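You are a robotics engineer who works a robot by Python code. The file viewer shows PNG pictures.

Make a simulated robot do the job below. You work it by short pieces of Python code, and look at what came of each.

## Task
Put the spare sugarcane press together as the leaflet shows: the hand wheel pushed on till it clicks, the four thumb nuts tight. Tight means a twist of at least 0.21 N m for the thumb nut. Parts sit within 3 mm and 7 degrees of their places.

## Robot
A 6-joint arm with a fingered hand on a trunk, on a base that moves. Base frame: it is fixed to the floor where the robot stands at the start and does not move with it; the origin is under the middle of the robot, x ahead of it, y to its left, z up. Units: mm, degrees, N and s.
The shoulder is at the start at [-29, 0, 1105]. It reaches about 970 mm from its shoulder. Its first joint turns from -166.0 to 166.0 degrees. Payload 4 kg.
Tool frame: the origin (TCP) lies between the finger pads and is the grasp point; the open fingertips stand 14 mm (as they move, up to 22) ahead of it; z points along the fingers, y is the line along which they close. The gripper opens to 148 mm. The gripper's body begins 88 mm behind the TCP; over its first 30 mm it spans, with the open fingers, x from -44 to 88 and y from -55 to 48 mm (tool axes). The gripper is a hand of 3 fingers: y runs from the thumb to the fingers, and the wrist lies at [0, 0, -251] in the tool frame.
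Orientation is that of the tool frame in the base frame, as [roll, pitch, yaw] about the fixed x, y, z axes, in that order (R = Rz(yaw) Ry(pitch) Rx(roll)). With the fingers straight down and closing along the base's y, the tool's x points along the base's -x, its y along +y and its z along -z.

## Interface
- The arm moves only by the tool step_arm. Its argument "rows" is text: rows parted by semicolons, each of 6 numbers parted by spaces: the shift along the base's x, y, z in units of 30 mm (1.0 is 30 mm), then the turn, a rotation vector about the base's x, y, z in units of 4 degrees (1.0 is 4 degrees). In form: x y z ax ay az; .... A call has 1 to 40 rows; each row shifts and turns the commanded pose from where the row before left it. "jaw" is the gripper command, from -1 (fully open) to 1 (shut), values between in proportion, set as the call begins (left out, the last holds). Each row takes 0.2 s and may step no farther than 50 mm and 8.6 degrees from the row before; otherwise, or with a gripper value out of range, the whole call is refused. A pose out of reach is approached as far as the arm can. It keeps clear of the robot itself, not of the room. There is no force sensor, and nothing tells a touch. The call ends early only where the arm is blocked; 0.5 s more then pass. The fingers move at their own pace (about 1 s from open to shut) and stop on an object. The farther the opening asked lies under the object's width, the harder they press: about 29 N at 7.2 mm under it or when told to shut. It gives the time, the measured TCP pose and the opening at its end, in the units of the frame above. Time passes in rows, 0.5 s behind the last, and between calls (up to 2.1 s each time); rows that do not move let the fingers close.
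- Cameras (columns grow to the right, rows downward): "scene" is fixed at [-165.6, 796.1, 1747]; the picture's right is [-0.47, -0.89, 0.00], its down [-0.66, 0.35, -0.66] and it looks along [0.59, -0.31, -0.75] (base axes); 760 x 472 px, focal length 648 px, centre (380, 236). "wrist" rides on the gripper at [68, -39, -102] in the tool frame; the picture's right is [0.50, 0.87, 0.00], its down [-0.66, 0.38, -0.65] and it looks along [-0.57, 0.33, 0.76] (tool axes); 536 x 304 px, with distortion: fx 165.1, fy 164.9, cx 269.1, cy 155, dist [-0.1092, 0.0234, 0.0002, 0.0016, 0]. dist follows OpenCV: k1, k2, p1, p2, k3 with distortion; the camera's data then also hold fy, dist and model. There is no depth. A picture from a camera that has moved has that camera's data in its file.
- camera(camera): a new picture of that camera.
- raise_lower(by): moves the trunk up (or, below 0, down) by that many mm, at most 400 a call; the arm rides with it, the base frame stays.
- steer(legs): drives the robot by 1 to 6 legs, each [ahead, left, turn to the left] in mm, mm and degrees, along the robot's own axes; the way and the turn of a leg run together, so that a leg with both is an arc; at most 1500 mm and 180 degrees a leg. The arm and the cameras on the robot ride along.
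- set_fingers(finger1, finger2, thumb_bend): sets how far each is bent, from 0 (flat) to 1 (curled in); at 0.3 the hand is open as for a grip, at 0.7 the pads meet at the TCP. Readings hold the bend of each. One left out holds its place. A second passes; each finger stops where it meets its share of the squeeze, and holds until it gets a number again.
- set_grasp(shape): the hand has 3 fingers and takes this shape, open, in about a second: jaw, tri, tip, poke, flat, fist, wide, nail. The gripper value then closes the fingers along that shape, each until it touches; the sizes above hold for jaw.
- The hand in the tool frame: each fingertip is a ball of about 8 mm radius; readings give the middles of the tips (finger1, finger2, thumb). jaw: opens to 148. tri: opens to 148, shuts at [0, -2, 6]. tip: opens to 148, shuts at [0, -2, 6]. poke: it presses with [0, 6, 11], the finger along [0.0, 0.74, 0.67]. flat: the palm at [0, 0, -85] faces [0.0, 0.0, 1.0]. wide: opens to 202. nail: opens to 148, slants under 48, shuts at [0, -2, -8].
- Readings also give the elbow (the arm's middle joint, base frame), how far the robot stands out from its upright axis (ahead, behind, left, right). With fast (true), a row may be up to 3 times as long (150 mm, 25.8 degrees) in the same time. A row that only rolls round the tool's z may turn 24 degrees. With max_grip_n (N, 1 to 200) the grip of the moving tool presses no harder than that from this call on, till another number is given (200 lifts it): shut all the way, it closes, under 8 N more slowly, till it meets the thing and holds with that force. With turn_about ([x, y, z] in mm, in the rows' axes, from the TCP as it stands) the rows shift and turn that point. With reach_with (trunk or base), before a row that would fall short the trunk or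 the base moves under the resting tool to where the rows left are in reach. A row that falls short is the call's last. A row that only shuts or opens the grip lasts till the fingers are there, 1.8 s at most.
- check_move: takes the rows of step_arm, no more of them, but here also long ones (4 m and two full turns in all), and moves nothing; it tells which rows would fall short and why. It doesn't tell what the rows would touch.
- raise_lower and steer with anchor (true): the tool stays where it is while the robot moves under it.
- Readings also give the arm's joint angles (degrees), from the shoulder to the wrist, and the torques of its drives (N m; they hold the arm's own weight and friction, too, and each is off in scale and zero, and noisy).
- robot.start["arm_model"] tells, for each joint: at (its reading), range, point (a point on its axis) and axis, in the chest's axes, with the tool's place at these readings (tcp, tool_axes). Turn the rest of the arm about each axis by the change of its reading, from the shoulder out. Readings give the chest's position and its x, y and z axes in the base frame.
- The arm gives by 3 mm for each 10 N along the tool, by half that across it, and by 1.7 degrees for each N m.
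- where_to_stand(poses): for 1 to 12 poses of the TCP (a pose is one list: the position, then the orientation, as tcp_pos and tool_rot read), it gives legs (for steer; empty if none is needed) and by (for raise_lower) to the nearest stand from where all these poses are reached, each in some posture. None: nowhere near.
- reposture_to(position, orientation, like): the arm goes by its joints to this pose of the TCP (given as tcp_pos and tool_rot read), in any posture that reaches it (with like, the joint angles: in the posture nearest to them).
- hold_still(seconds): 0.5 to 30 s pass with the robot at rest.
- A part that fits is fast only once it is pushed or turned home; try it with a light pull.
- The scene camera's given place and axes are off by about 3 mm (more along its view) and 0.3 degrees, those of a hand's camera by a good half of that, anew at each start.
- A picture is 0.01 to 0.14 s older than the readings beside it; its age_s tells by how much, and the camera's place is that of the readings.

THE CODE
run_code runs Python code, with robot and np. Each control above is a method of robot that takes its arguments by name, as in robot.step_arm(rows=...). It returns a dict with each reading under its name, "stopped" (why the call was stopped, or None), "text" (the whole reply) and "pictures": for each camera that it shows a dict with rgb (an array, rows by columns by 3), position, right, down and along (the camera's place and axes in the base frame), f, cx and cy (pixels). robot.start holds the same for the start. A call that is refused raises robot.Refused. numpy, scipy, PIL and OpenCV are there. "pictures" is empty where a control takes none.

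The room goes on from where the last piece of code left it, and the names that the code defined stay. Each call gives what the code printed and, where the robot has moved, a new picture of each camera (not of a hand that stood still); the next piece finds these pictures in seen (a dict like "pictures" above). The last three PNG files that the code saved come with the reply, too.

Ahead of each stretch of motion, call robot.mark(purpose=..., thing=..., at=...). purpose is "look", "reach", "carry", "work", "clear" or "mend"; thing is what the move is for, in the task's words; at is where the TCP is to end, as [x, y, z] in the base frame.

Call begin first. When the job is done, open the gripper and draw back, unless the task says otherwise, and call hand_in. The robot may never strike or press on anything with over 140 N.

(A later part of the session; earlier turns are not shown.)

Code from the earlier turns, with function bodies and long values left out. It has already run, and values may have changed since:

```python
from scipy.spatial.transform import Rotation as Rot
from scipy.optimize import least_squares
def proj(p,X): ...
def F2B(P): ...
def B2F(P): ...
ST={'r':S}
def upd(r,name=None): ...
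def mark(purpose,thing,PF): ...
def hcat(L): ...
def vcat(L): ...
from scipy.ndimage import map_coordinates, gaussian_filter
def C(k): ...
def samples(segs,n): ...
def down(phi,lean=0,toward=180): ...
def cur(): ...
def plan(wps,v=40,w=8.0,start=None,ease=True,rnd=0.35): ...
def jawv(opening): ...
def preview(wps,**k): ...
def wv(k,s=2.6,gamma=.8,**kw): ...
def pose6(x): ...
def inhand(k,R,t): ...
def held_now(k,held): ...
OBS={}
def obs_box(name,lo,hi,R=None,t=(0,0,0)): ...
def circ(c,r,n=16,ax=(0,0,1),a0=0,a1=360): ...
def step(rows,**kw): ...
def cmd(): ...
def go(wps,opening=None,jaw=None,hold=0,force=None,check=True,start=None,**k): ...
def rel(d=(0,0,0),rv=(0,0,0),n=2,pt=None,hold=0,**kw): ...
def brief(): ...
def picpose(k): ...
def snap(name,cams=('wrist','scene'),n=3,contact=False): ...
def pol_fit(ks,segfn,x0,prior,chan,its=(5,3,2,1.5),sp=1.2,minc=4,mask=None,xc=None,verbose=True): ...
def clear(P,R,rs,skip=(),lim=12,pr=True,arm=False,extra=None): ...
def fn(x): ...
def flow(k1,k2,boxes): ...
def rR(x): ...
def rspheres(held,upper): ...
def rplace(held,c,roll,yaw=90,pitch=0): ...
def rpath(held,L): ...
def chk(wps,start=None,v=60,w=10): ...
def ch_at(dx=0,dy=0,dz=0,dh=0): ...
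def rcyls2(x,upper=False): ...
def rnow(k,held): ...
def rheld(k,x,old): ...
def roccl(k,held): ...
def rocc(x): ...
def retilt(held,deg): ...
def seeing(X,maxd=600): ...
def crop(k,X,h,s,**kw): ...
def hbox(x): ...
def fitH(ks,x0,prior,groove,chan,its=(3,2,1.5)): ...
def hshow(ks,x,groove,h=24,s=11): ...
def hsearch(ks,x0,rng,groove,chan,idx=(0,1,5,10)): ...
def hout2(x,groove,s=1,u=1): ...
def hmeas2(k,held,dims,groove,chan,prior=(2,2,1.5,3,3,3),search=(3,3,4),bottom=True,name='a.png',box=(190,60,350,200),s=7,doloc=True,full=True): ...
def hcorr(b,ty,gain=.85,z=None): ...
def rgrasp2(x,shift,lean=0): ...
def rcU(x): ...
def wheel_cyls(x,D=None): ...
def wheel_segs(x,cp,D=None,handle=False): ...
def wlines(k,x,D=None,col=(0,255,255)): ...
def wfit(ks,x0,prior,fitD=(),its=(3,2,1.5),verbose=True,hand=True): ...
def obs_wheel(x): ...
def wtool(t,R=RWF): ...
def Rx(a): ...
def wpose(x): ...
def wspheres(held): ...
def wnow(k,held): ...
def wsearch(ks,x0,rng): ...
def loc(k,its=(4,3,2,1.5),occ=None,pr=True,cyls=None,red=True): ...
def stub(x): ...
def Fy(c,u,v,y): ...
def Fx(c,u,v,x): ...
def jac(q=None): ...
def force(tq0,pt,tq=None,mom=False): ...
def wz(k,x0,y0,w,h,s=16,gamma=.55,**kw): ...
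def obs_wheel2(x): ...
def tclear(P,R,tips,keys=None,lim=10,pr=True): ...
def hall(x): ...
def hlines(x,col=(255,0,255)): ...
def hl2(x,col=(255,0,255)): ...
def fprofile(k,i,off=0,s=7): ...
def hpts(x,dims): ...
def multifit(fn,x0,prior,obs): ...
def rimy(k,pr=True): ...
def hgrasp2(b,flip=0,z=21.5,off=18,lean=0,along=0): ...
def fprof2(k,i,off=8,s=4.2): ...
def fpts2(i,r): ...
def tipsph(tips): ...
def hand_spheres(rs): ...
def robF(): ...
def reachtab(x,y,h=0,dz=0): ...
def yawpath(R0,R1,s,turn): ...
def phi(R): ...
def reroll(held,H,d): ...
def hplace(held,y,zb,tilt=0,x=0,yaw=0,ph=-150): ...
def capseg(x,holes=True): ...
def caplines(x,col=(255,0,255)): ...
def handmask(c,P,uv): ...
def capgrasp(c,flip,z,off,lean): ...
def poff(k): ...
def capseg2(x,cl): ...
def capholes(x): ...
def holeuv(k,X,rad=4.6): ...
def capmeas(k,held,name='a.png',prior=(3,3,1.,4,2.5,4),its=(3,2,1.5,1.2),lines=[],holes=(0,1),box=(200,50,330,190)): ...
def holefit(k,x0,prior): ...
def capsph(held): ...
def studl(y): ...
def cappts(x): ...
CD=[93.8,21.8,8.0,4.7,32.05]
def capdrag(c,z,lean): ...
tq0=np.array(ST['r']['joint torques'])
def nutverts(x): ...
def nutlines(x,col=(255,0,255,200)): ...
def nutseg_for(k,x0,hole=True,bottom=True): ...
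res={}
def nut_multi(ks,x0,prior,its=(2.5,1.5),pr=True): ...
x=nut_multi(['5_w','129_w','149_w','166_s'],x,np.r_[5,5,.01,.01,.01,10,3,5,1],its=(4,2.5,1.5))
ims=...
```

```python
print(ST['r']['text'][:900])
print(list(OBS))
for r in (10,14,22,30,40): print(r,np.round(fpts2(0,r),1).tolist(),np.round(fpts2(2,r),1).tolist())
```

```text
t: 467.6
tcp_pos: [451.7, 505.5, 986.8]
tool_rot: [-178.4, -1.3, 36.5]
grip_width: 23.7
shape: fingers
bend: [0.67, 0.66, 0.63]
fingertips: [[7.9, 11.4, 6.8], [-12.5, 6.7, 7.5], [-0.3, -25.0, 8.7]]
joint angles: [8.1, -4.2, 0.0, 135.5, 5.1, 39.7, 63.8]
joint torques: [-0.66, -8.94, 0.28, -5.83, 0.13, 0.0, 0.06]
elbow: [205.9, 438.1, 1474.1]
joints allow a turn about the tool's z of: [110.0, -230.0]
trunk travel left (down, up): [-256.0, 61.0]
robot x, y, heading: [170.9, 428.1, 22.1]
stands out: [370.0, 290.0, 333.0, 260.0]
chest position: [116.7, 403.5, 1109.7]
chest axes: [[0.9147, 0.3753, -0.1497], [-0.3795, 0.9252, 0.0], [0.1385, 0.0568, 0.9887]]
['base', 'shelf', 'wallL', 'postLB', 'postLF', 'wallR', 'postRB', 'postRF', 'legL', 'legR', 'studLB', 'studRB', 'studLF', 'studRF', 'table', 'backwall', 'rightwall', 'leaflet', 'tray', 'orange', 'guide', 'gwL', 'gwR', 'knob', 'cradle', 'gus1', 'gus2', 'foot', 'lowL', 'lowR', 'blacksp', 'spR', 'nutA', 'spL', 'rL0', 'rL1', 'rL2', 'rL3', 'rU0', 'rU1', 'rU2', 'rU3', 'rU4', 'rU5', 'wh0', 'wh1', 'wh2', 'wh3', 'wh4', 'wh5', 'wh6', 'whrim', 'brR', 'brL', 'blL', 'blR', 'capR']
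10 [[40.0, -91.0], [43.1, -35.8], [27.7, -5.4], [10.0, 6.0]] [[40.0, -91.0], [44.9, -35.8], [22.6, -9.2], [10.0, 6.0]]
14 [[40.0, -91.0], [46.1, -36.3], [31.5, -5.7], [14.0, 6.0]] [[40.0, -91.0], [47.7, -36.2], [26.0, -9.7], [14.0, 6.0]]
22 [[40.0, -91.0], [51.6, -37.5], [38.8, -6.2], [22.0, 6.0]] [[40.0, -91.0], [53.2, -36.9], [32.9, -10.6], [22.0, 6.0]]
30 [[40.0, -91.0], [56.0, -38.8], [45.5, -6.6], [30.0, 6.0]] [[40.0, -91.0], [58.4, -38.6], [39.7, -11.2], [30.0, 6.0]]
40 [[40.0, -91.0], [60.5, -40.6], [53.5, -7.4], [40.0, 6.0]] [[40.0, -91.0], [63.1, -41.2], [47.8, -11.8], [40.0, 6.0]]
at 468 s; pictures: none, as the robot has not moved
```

```python
obs_box('capL',(-46.9,68.1,205.4),(46.9,89.9,213.4))
NB=np.array([188.3,288.0,0.]); ND=np.r_[15.,14.,4.5]
rel((0,0,-2.5),n=1); brief(); force(tq0,cur()[0])
P0,R0=cmd(); R1=down(13.5); turn=(13.5-phi(R0))
mark('clear','green cap',P0+[0,0,45])
step(['0 0 0 0 0 0']*2,jaw=jawv(50),max_grip_n=200); brief()
go([(P0+[0,0,20],R0,12),(P0+[4,6,48],yawpath(R0,R1,.12,turn),16)],w=8.3); brief(); snap('167'); loc('167_w')
xl=np.r_[0,79,205.4,0,0,0,CD]
wv('167_w',lines=caplines(xl)).save('a.png'); crop('167_s',(0,79,210),40,10,lines=caplines(xl)).save('b.png')
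```

```text
t 468.1 tcp [  1.2  70.3 226.2] -cmd [-2.  -0.6  1.3] [-0.2 -0.2  0.2] phi -135.9 tilt [0.9 1.9] w 23.6 
  tq [-0.97, -7.64, 0.1, -4.4, 0.18, 0.34, 0.06] tips [[7.9, 11.4, 6.8], [-12.5, 6.7, 7.5], [-0.3, -25.0, 8.7]]
force [ 1.7 -0.   1.8] moment  res [-1.2 -1.9  1.7 -0.4 -0.6  1.8]
t 470.0 tcp [  0.8  70.6 223.7] -cmd [-2.3 -0.4 -1.2] [-0.2 -0.2  0.3] phi -135.8 tilt [0.9 1.9] w 52.7 
  tq [-0.37, -7.96, 0.16, -5.61, 0.14, 0.04, 0.03] tips [[29.8, 17.4, -5.6], [-28.9, 17.5, -6.4], [0.4, -34.0, -6.5]]
t 471.6 tcp [  6.4  77.2 271.4] -cmd [-0.8  0.2 -1.5] [-0.2 -0.1  0.1] phi -118.1 tilt [0.1 1.7] w 52.7 
  tq [-0.61, -6.97, 0.11, -6.49, 0.16, 0.09, 0.07] tips [[29.8, 17.4, -5.6], [-28.9, 17.5, -6.4], [0.4, -34.0, -6.5]]
loc 167_w 234 0.29 e [-0.72, -0.73, 0.09, -0.19, 0.18, 0.18] tcp [  6.8  78.7 272.1] -meas [0.5 1.6 0.7] -cmd [-0.3  1.8 -0.9]
at 472 s; pictures: scene, wrist, a.png, b.png
```

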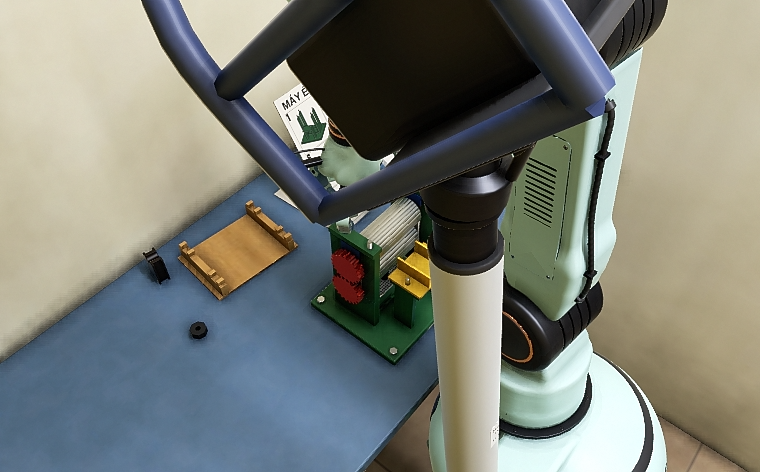

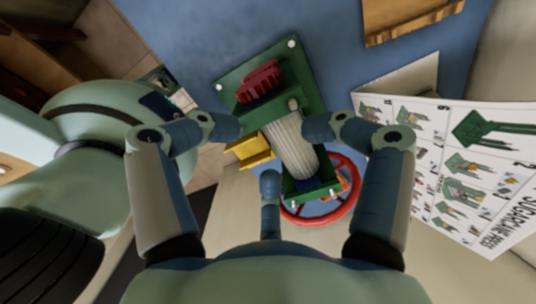

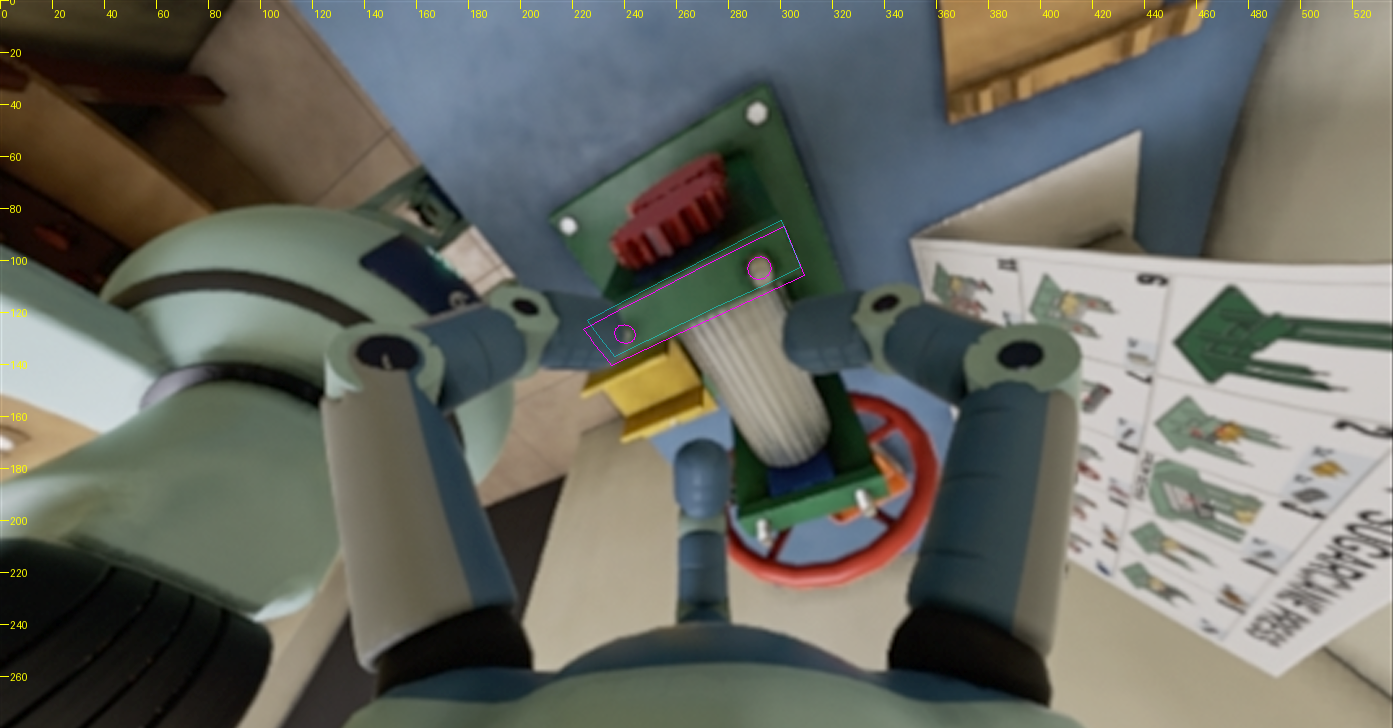

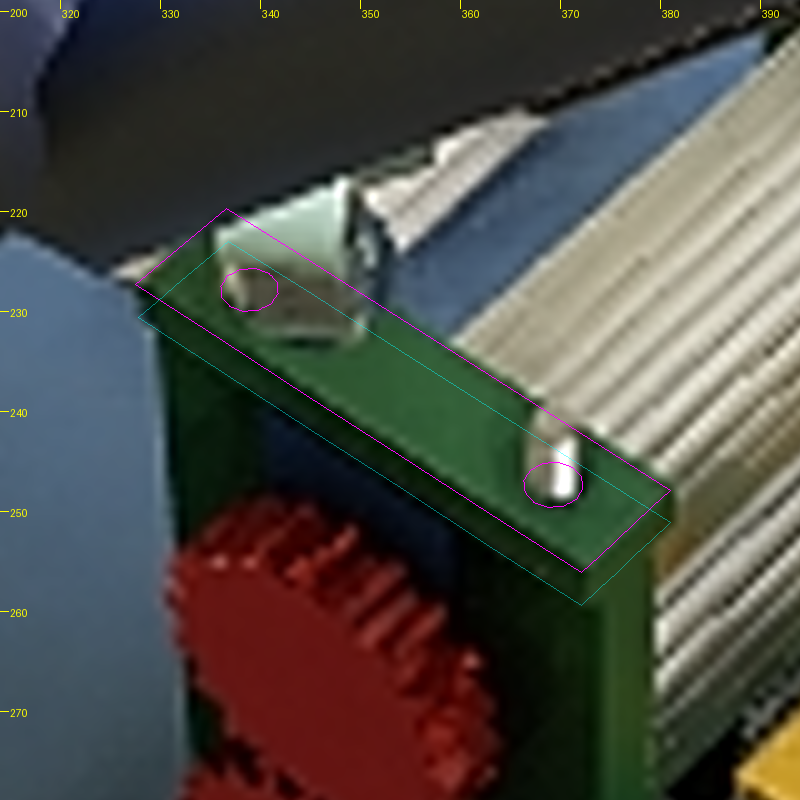

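```python
P0,R0=cmd(); R1=down(13.5); turn=13.5-phi(R0)
Pn=NB+[0,0,52]
wps=[(P0+[55,75,-10],yawpath(R0,R1,.3,turn),35),(Pn+[-15,-15,90],yawpath(R0,R1,.78,turn),35),(Pn,R1,25)]
P,R=plan(wps,start=cmd(),w=8.3); print(len(P)); clear(P,R,[40,40,40],lim=30); preview(wps,start=cmd(),w=8.3)
mark('reach','thumb nut',NB+[0,0,15.5])
upd(robot.set_grasp(shape='tri')); brief()
go(wps,opening=46,w=8.3); brief(); snap('168')
x=nut_multi(['168_w'],np.r_[NB,0,0,-16.5,ND],np.r_[5,5,.01,.01,.01,10,.05,1.5,.3],its=(4,2.5,1.5))
wv('168_w',lines=nutlines(x)).save('a.png')
```

```text
20
clear: [('studLB', 17.5, 'f2d', 4)]
19 rows; qmin [-20.1  -8.4   0.   95.9  -5.1  35.2 -49.6] qmax [  6.8  40.9   0.  130.6   3.8  49.8  48.8] end [-20.1  40.9   0.   95.9  -5.1  35.2 -49.6] err 0.0
t 472.5 tcp [  6.4  77.1 271.3] -cmd [-0.7  0.2 -1.6] [-0.1 -0.2 -0.1] phi -118.3 tilt [0.2 1.8] w 140.6 
  tq [-0.44, -7.21, 0.17, -6.24, 0.14, 0.04, 0.04] tips [[69.9, 42.0, 6.3], [-72.1, 40.5, 5.3], [0.4, -80.9, 6.4]]
t 476.9 tcp [189.3 290.8  50.2] -cmd [ 1.   2.8 -1.8] [-0.2 -0.2  0.2] phi 13.7 tilt [ 0.2 -0.2] w 45.1 
  tq [-1.46, -20.21, 0.12, -4.9, 0.1, 0.0, 0.08] tips [[27.4, 15.8, 6.4], [-26.9, 14.5, 6.9], [0.4, -31.4, 6.4]]
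nut [188.51 290.17   0.     0.    -0.   -18.53  15.02  16.29   4.72] [(99, 0.15)]
at 477 s; pictures: scene, wrist, a.png
```

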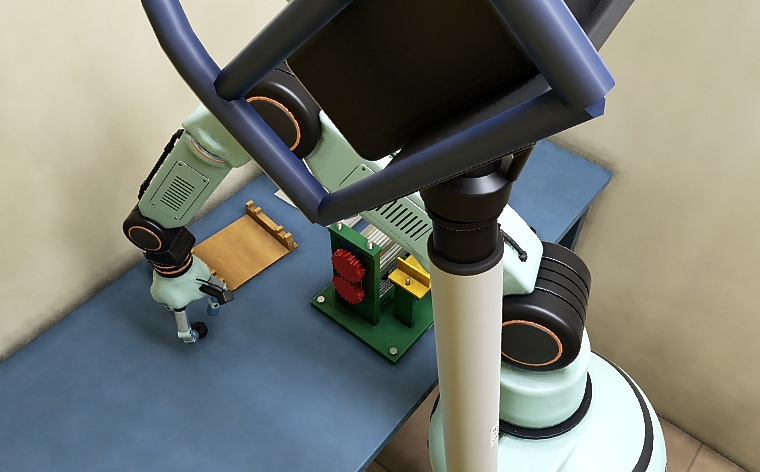

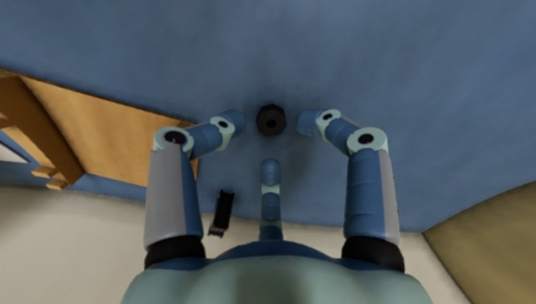

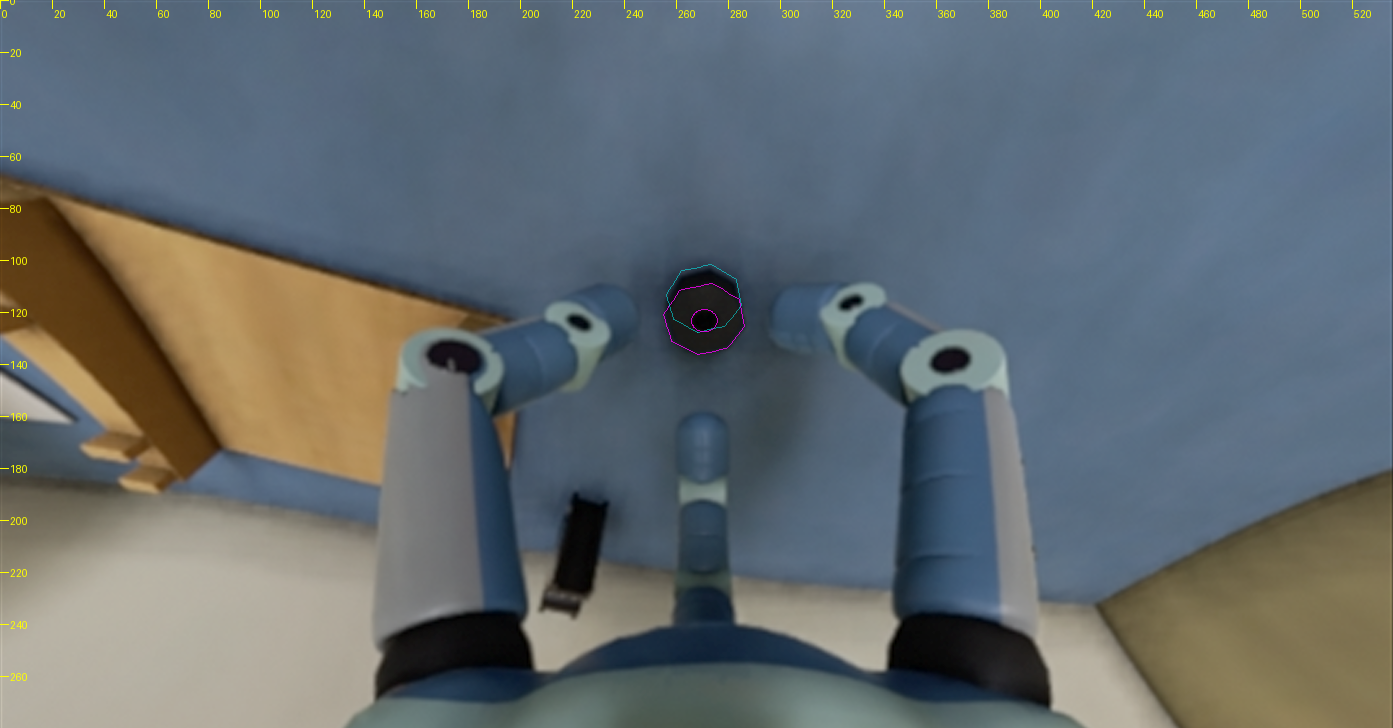

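```python
print(picpose('168_w')[0], poff('168_w'))
off=poff('168_w'); R1=down(12.)
Pg=np.r_[x[0],x[1],16.0]-off
go([(Pg,R1,14)],w=8.3); brief(); tq0=np.array(ST['r']['joint torques']); snap('169')
x2=nut_multi(['169_w'],x,np.r_[5,5,.01,.01,.01,10,.05,1.5,.3],its=(4,2.5,1.5)); print(picpose('169_w')[0])
crop('169_w',np.r_[x[:2],8],45,9,lines=nutlines(x2),gamma=.6).save('a.png')
```

```text
[188.9 289.5  51. ] [ 0.6  1.5 -1. ]
t 478.0 tcp [187.9 288.8  16.8] -cmd [ 0.1  0.1 -0.1] [-0.  -0.1  0.1] phi 12.1 tilt [ 0.1 -0. ] w 45.1 
  tq [-1.6, -20.65, 0.12, -4.49, 0.01, 0.01, 0.08] tips [[27.4, 15.8, 6.4], [-26.9, 14.5, 6.9], [0.4, -31.4, 6.4]]
nut [189.47 290.6    0.    -0.     0.   -16.68  15.01  15.57   4.73] [(93, 0.17)]
[188.5 289.3  16.5]
at 478 s; pictures: scene, wrist, a.png
```

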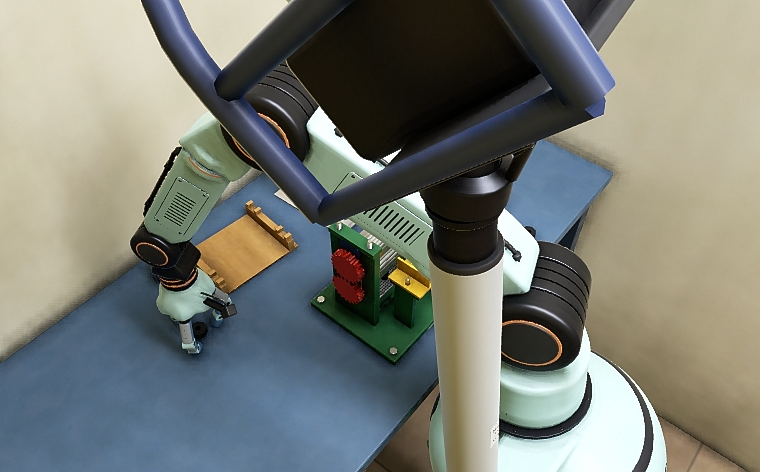

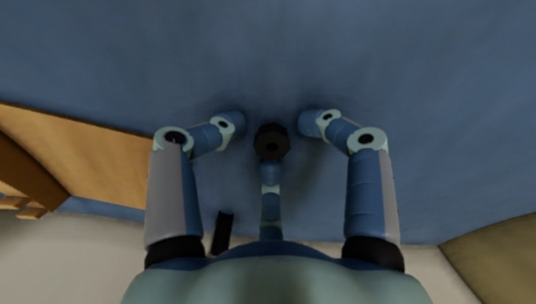

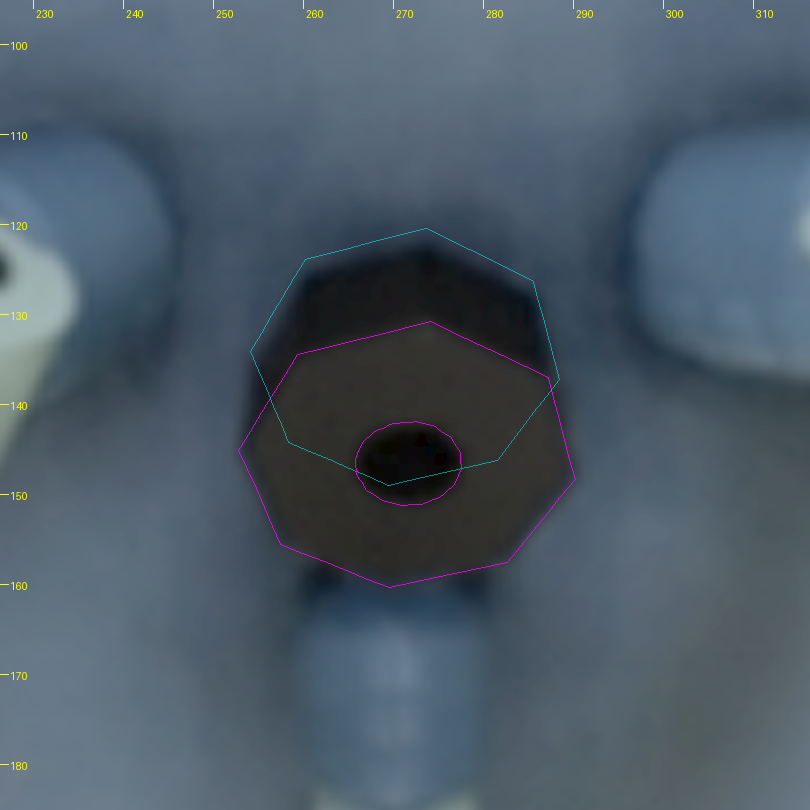

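```python
xx=x2.copy(); xx[7]=12.5; xx[6]=15.3; xx[:2]+=[1.3,.3]
xx=pol_fit(['169_w'],nutseg_for('169_w',xx),xx,np.r_[5,5,.3,.1,.1,10,2,4,2],[.33,.33,.33],its=(2.5,1.5),sp=.8,minc=1.5,mask=handmask)
ND=xx[6:9].copy(); d=np.r_[xx[:2]-picpose('169_w')[0][:2],-1.5]; print(d)
rel(d*[.7,.7,1],n=1); step(['0 0 0 0 0 0'],jaw=1,max_grip_n=12); brief(); force(tq0,cur()[0]); snap('170',contact=True)
x3=nut_multi(['170_w'],xx,np.r_[5,5,2,3,3,10,.01,.01,.3],its=(4,2.5,1.5)); print(picpose('170_w')[0])
crop('170_w',np.r_[x[:2],8],45,9,lines=nutlines(x3),gamma=.6).save('a.png')
```

```text
fit [191.   291.01   0.     0.     0.02 -16.23  15.36  13.59   4.81] [(196, 0.13)]
[ 2.5  1.7 -1.5]
t 479.7 tcp [189.8 287.9  16.1] -cmd [ 0.2 -1.9  0.7] [-0.1 -0.2  0.1] phi 12.1 tilt [ 0.2 -0.1] w 21.3 
  tq [-1.84, -18.31, 0.25, -3.81, 0.09, 0.13, 0.08] tips [[18.8, 10.7, 6.4], [-18.6, 11.5, 6.5], [0.4, -18.8, 7.3]]
force [ 0.6 -0.4  3.6] moment  res [-0.1  0.5 -0.9 -0.   0.3 -0. ]
nut [191.72 290.64   0.85  -1.6    0.84 -16.19  15.36  13.59   4.91] [(101, 0.15)]
[190.7 289.1  16.8]
at 480 s; pictures: scene, wrist, a.png
```

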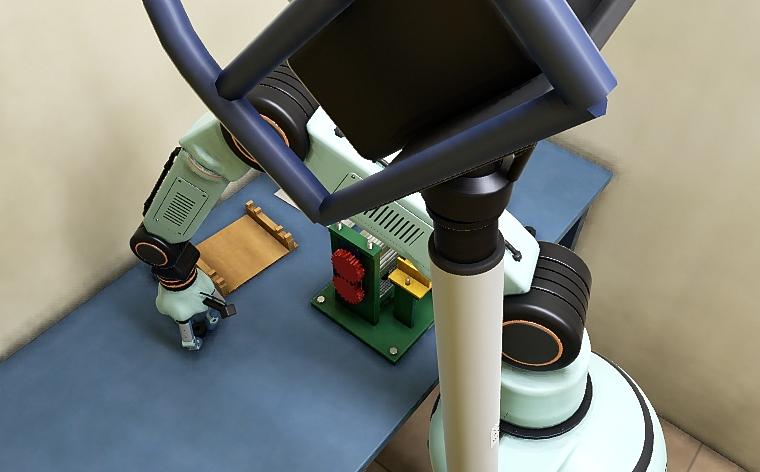

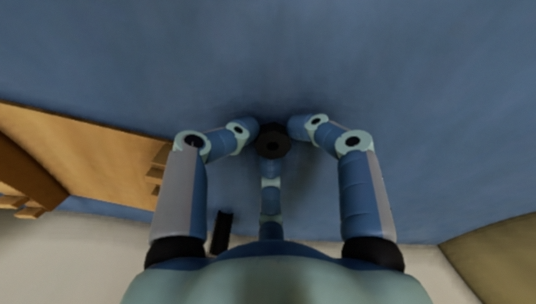

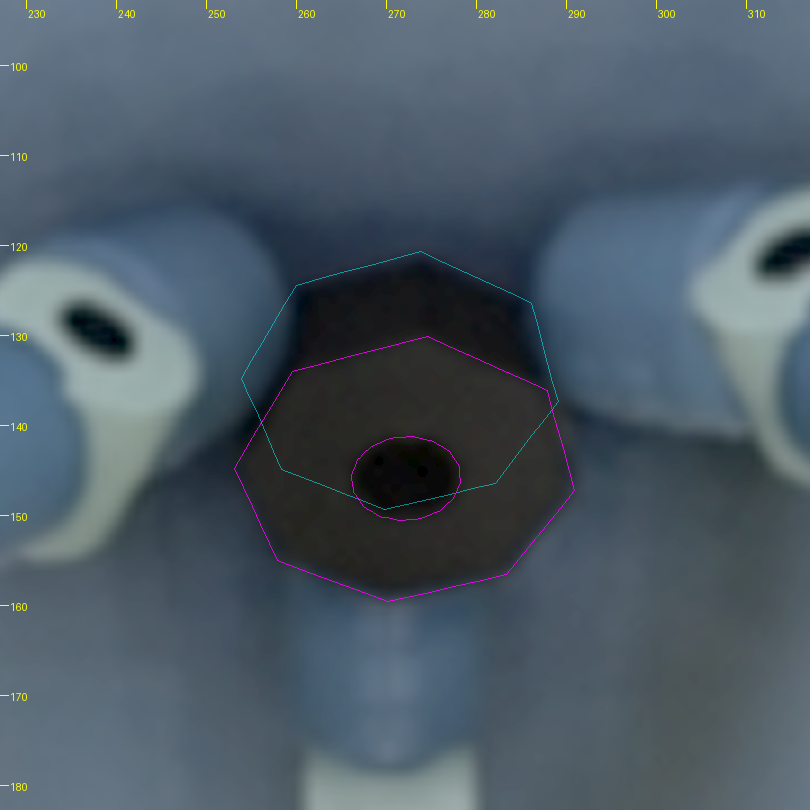

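```python
heldN=inhand('170_w',*pose6(x3)); print(heldN[1],Rot.from_matrix(heldN[0]).as_euler('xyz',degrees=True))
STUD={'LF':np.array([-32,79.,0]),'LB':np.array([32,79.,0]),'RF':np.array([-32,-79.3,0]),'RB':np.array([32,-79.3,0])}
def nplace(held,S,zb,ph):
    R=down(ph); return np.r_[S[:2],zb]-R@held[1],R
P0,R0=cmd(); P1,R1=nplace(heldN,STUD['LF'],256,97); turn=97-phi(R0)
wps=[(P0+[0,0,25],R0,14),(P0+[-50,-30,190],yawpath(R0,R1,.4,turn),40),(P1+[35,50,18],yawpath(R0,R1,.85,turn),40),(P1,R1,22)]
P,R=plan(wps,start=cmd(),w=8.3); clear(P,R,[21,21,21],lim=30,skip=('table',)); preview(wps,start=cmd(),w=8.3)
mark('carry','thumb nut',P1-[0,0,30])
go(wps,w=8.3); brief(); snap('171'); loc('171_w')
def nutx(k,held):
    return np.r_[held_now(k,held),ND]
x4=nut_multi(['171_w'],nutx('171_w',heldN),np.r_[2,2,1,3,3,10,.01,.01,.3],its=(3,2,1.5))
crop('171_w',np.r_[-32,79,240],45,9,lines=nutlines(x4)+studl(79),gamma=.7).save('a.png')
crop('171_s',(-32,79,240),40,10,lines=nutlines(x4)+studl(79)).save('b.png')
```

```text
[-0.4  1.7 15.9] [178.4  -1.1 178.3]
clear: [('studLF', 27.2, 'f1d', 16)]
17 rows; qmin [ -20.1  -13.9    0.    94.4   -5.5   32.3 -163.4] qmax [  5.7  45.4   0.  136.7   1.1  51.2 -47.6] end [   5.7  -13.9    0.   136.7    1.1   48.6 -163.4] err 0.0
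t 483.5 tcp [-31.4  79.  271.9] -cmd [-0.8  1.   0. ] [ 0.3  0.3 -0.1] phi 96.9 tilt [-0.3  0.3] w 25.4 
  tq [-0.76, -5.08, 0.14, -6.39, 0.01, 0.04, 0.05] tips [[18.2, 10.3, 4.6], [-16.8, 10.2, 5.2], [0.2, -17.9, 4.7]]
loc 171_w 120 0.13 e [0.12, 0.17, 0.4, -0.04, -0.08, 0.02] tcp [-31.7  79.1 273.1] -meas [-0.4  0.2  1.2] -cmd [-1.2  1.2  1.2]
nut [-33.26  81.32 257.18  -0.14  -0.14  69.61  15.36  13.59   4.89] [(91, 0.08)]
at 484 s; pictures: scene, wrist, a.png, b.png
```

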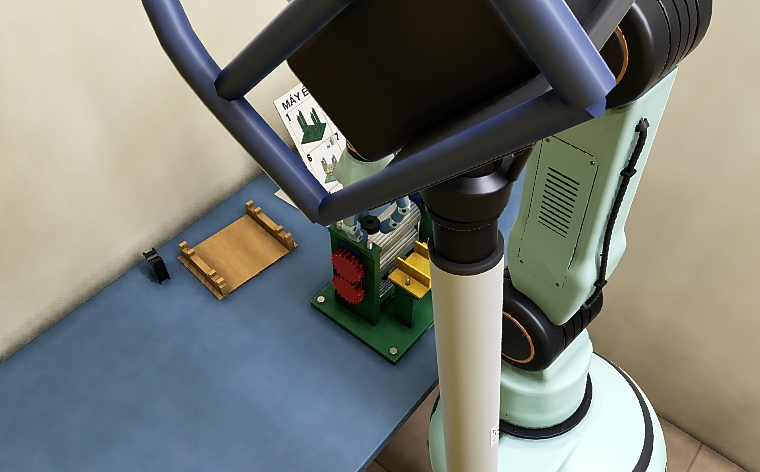

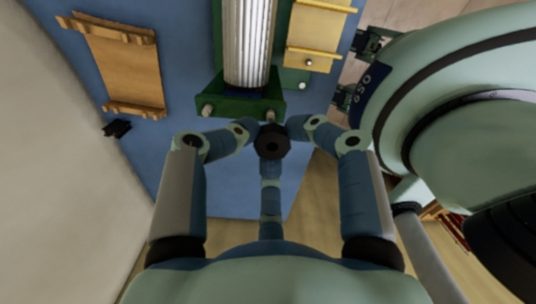

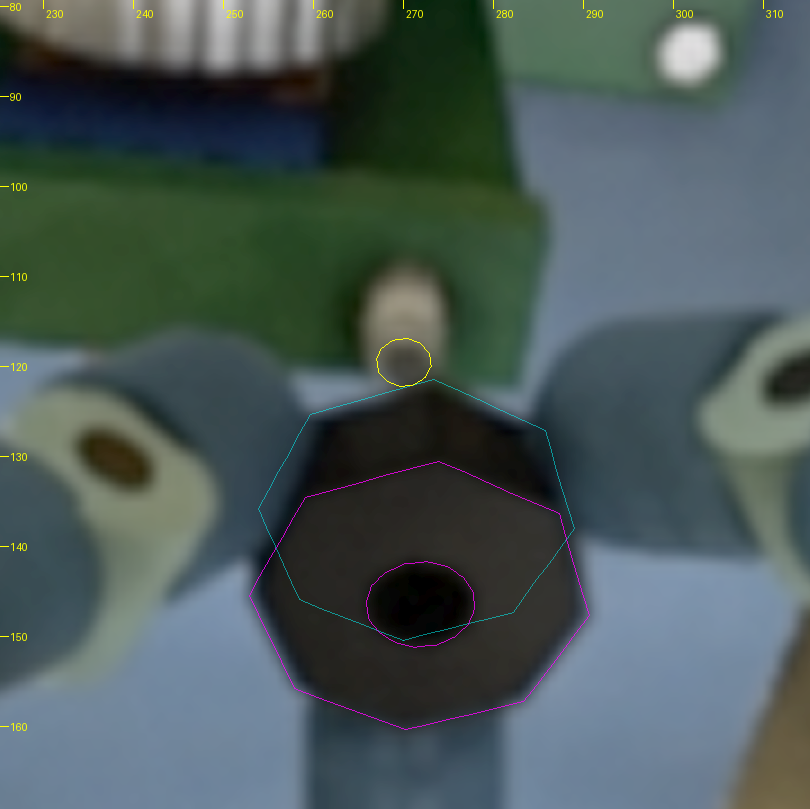

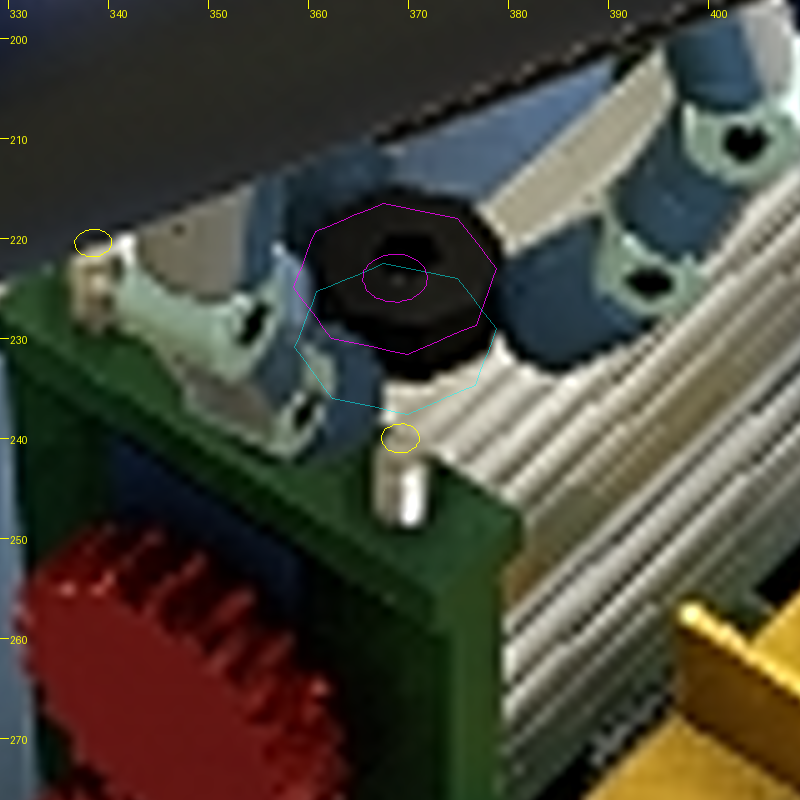

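```python
xs=x4.copy(); xs[6]=15; xs[7]=16; xs[:3]+=[.2,-1.9,0]
x5=nut_multi(['171_w'],xs,np.r_[3,3,.3,1,1,10,.5,.01,.3],its=(3,2,1.5))
def nutlines(x,col=(255,0,255,200),hh=11.):
    B,T=nutverts(x); R,t=pose6(x); h=circ(np.zeros(3),x[8],16)+[0,0,x[7]]
    return [(F2B(T),col),(F2B(T+(B-T)*hh/x[7]),(0,255,255,130)),(F2B(h@R.T+t),col)]
hcat([crop('171_w',np.r_[-32,79,250],30,11,lines=nutlines(x5)+studl(79),gamma=.6),crop('171_s',(-32,79,250),22,15,lines=nutlines(x5)+studl(79),gamma=.5)]).save('a.png')
hcat([crop('171_w',np.r_[-32,79,250],30,11,gamma=.5),crop('171_s',(-32,79,250),22,15,gamma=.5)]).save('b.png')
```

```text
nut [-32.95  79.53 257.18  -0.1   -0.42  69.41  14.96  16.     4.8 ] [(94, 0.07)]
at 484 s; pictures: a.png, b.png
```

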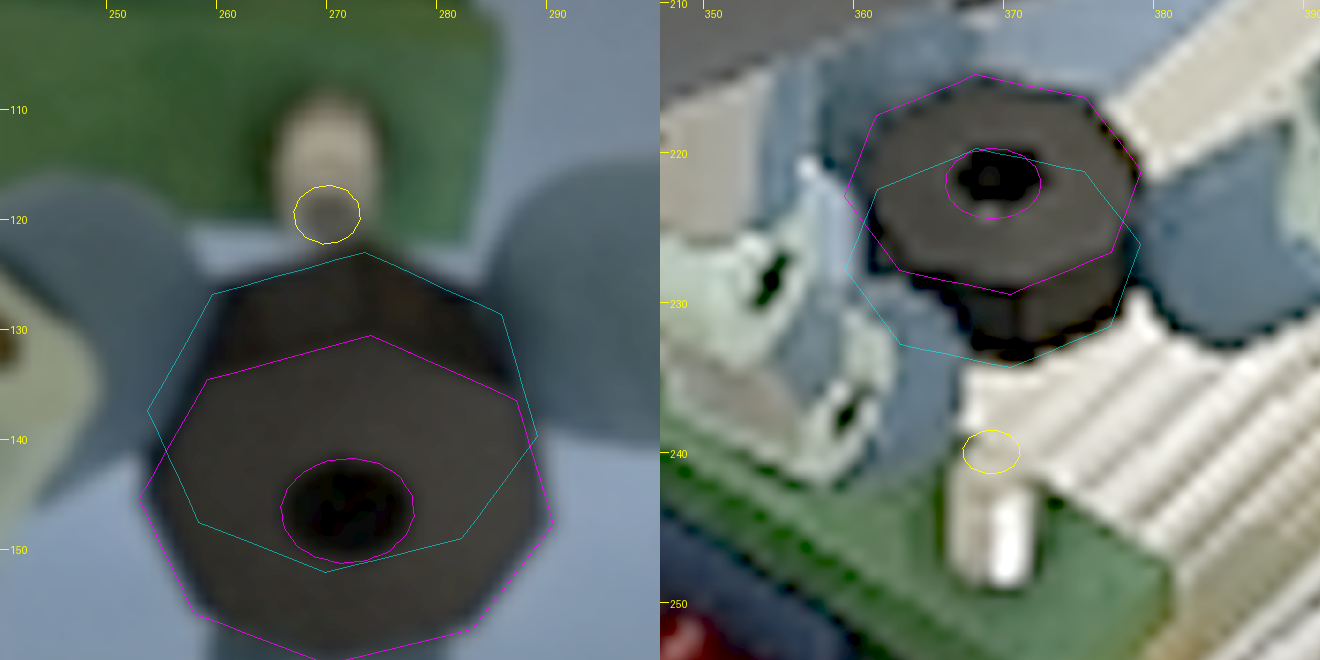

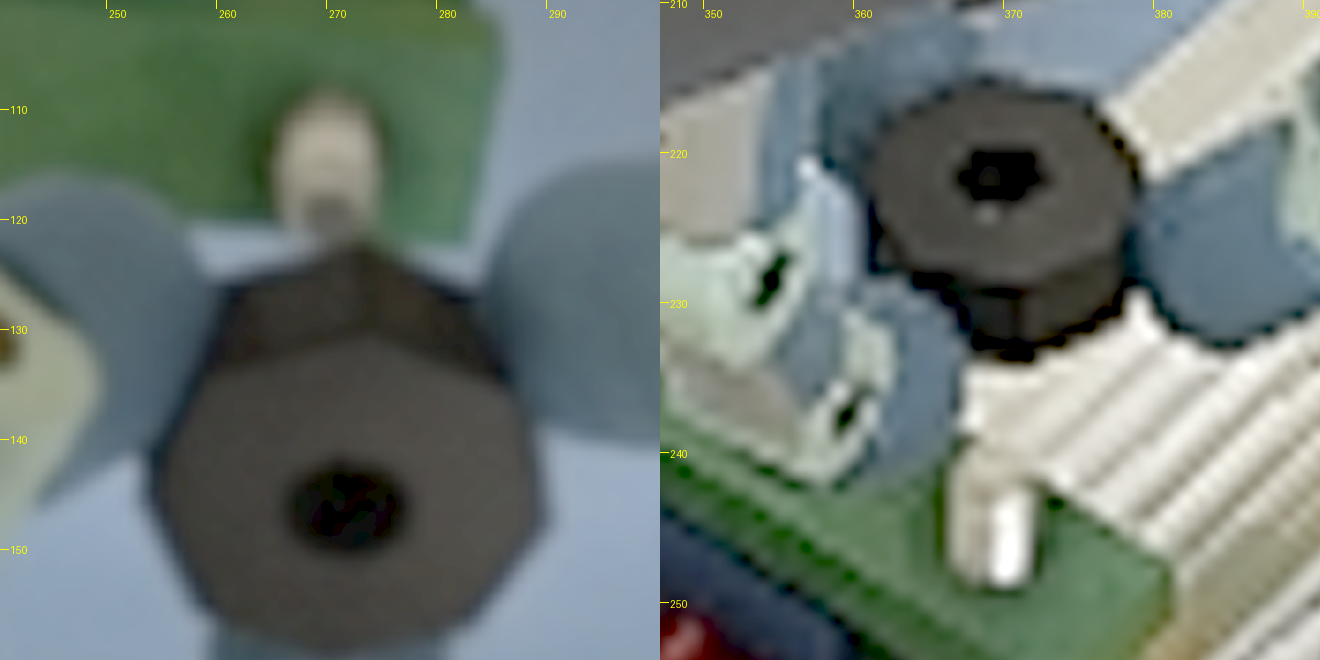

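```python
ND=np.r_[15.,16.,4.75]; x5[6:9]=ND; heldN=inhand('171_w',*pose6(x5)); print(heldN[1])
P0,R0=cmd()
go([(P0+[.9,-.1,-10],R0,10),(P0+[.9,-.1,-23],R0,8)]); brief(); tq0=np.array(ST['r']['joint torques']); snap('172'); loc('172_w')
def nutlook(k,S,prior=np.r_[2,2,1,2,2,10,.01,.01,.3],held=None,sc=True):
    x=nut_multi([k+'_w'],nutx(k+'_w',held or heldN),prior,its=(3,2,1.5)); X=np.r_[S[:2],x[2]+8]
    ims=[crop(k+'_w',X,32,10,lines=nutlines(x)+studl(S[1]),gamma=.6)]
    if sc: ims.append(crop(k+'_s',X,24,640/48,lines=nutlines(x)+studl(S[1]),gamma=.55))
    hcat(ims).save('a.png'); print('in hand',inhand(k+'_w',*pose6(x))[1]); return x
x6=nutlook('172',STUD['LF'])
```

```text
[ 0.2  1.2 16. ]
t 484.7 tcp [-31.4  78.2 247. ] -cmd [-1.7  0.4 -1.9] [ 0.2  0.3 -0.2] phi 96.8 tilt [-0.3  0.2] w 25.4 
  tq [-0.81, -6.0, 0.16, -5.67, -0.01, -0.06, 0.07] tips [[18.2, 10.3, 4.6], [-16.8, 10.2, 5.2], [0.2, -17.9, 4.7]]
loc 172_w 126 0.17 e [0.97, -0.4, -0.05, -0.06, -0.14, -0.01] tcp [-29.8  78.  247.9] -meas [ 1.6 -0.3  0.9] -cmd [-0.1  0.1 -1. ]
nut [-31.    78.33 231.78  -0.12  -0.26  69.89  15.    16.     4.78] [(90, 0.09)]
in hand [ 0.1  1.2 16.1]
at 485 s; pictures: scene, wrist, a.png
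```

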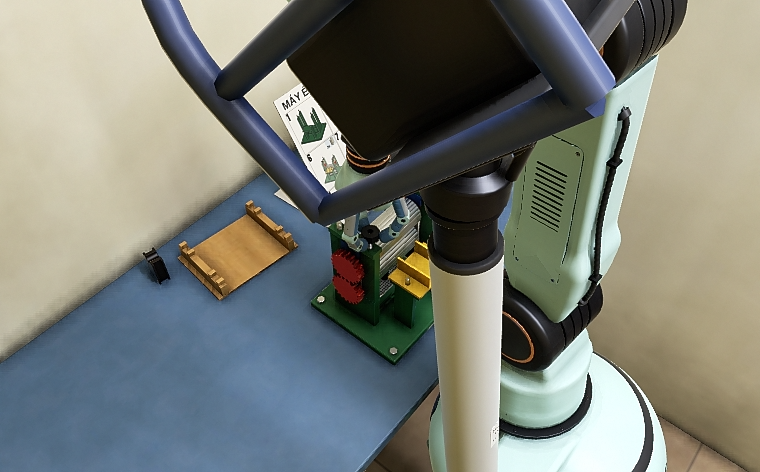

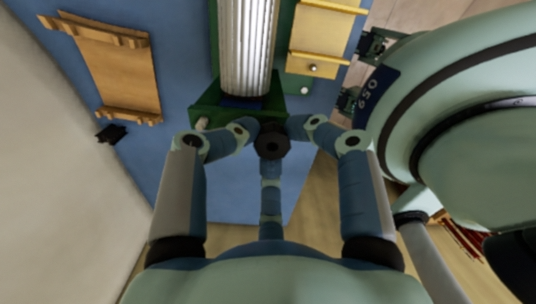

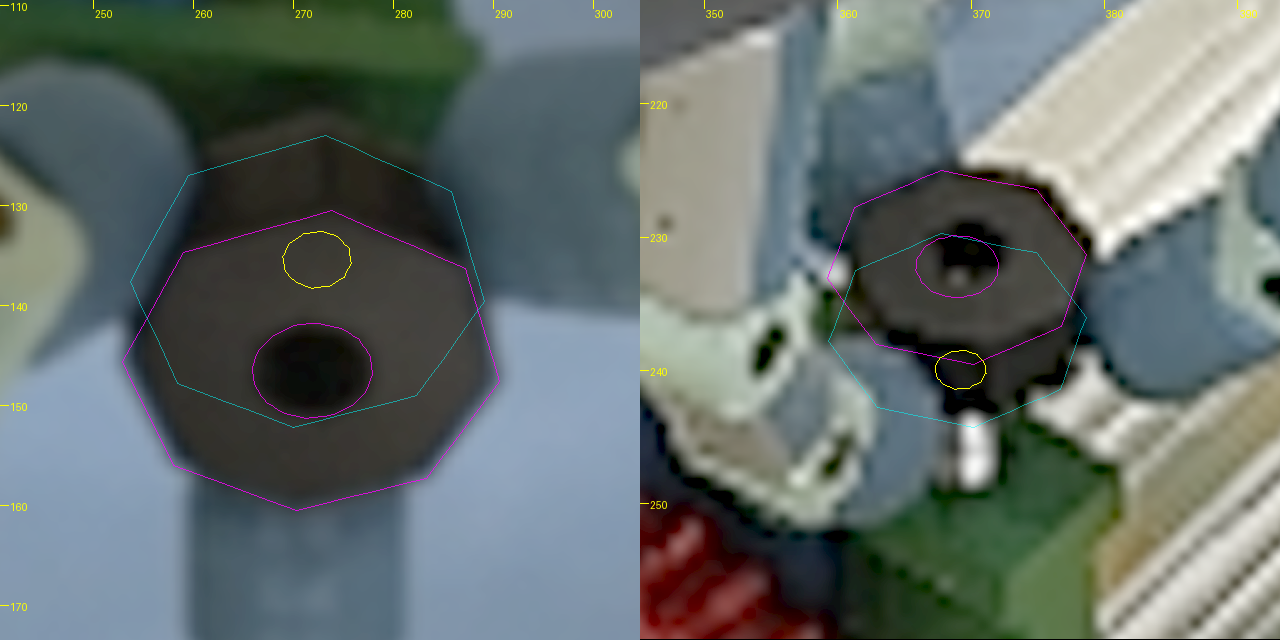

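```python
rel((-.6,.9,-.5),n=1); rel((0,0,-4),n=2); brief(); force(tq0,cur()[0]); snap('173',contact=True); loc('173_w'); x6=nutlook('173',STUD['LF'])
```

```text
t 486.1 tcp [-31.4  80.4 245.2] -cmd [-1.1  1.6  0.8] [ 0.2  0.3 -0.2] phi 96.8 tilt [-0.3  0.2] w 25.4 
  tq [-0.53, -5.84, 0.07, -5.2, -0.11, -0.23, 0.05] tips [[18.2, 10.3, 4.6], [-16.8, 10.2, 5.2], [0.2, -17.9, 4.7]]
force [-0.5  0.7  2.1] moment  res [ 0.2 -0.8  0.6  0.1 -0.2 -0.6]
loc 173_w 122 0.19 e [0.48, -0.03, 0.43, -0.02, -0.12, 0.02] tcp [-30.4  79.2 244.8] -meas [ 1.  -1.2 -0.4] -cmd [-0.1  0.4  0.4]
nut [-31.59  79.78 229.04   0.05  -1.01  69.95  15.    16.     4.84] [(91, 0.1)]
in hand [-0.   1.2 15.8]
at 486 s; pictures: scene, wrist, a.png
```

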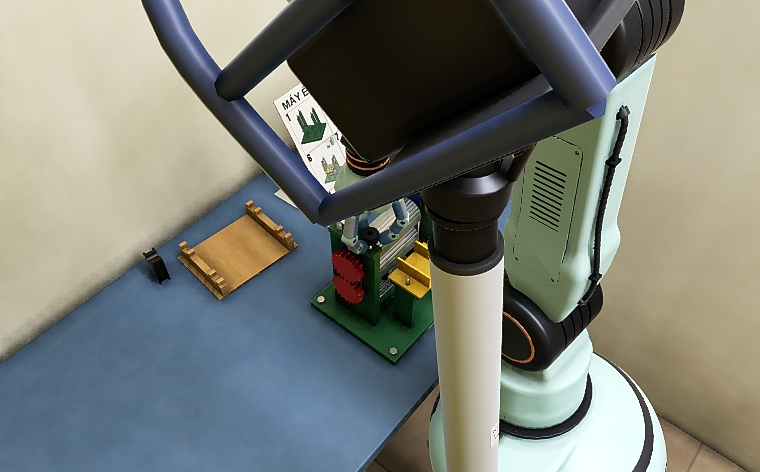

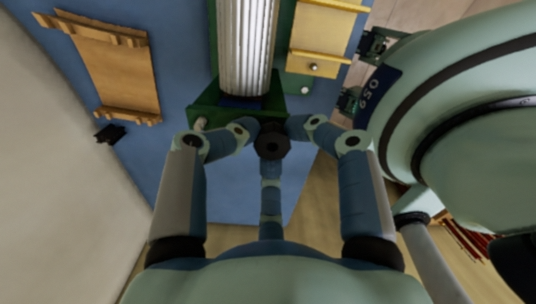

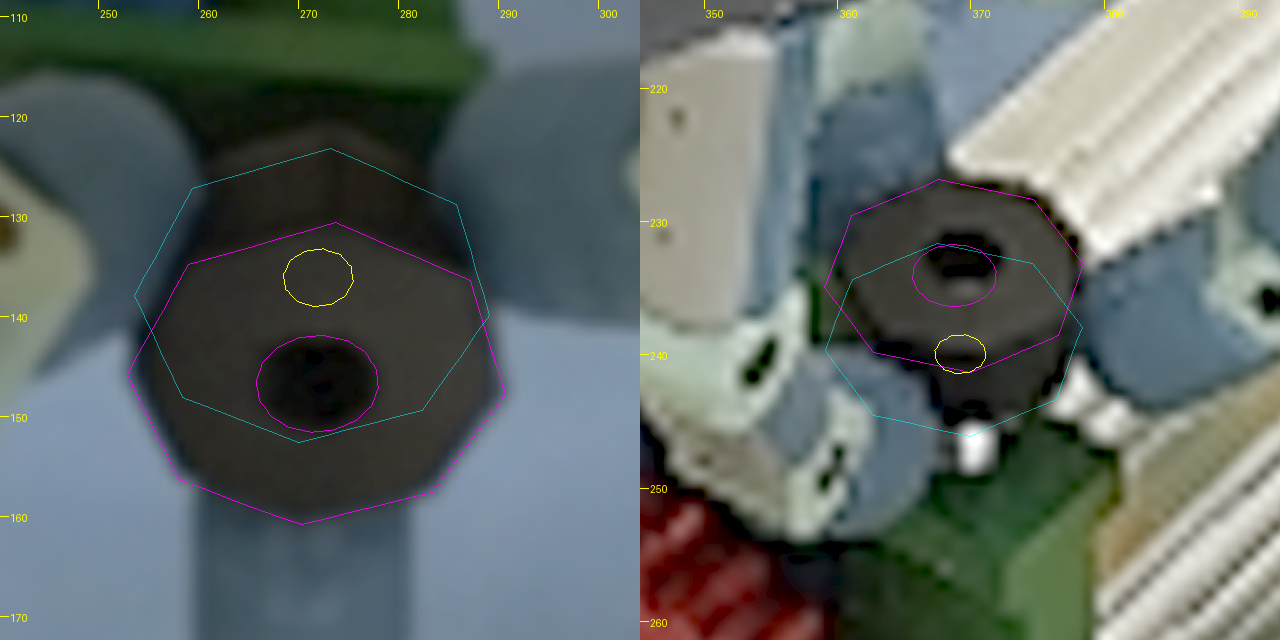

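```python
rel((0,0,-3),n=2); brief(); force(tq0,cur()[0]); snap('174',contact=True); loc('174_w'); x6=nutlook('174',STUD['LF'])
```

```text
t 486.7 tcp [-30.5  79.5 241.2] -cmd [-0.3  0.7 -0.2] [ 0.2  0.3 -0.2] phi 96.8 tilt [-0.3  0.2] w 25.1 
  tq [-0.1, -5.89, 0.09, -5.72, 0.05, -0.13, 0.02] tips [[18.2, 10.3, 4.6], [-17.0, 9.4, 5.1], [0.2, -17.9, 4.7]]
force [-0.3 -0.1  0.4] moment  res [ 1.7  0.1 -0.   0.5  0.  -1.5]
loc 174_w 121 0.2 e [-0.25, -0.08, 0.39, -0.03, -0.03, 0.03] tcp [-30.6  79.5 241.6] -meas [-0.1  0.   0.4] -cmd [-0.4  0.8  0.2]
nut [-31.63  80.04 225.46  -0.43  -0.4   68.96  15.    16.     4.8 ] [(91, 0.08)]
in hand [-0.1  1.1 16.1]
at 487 s; pictures: scene, wrist, a.png
```

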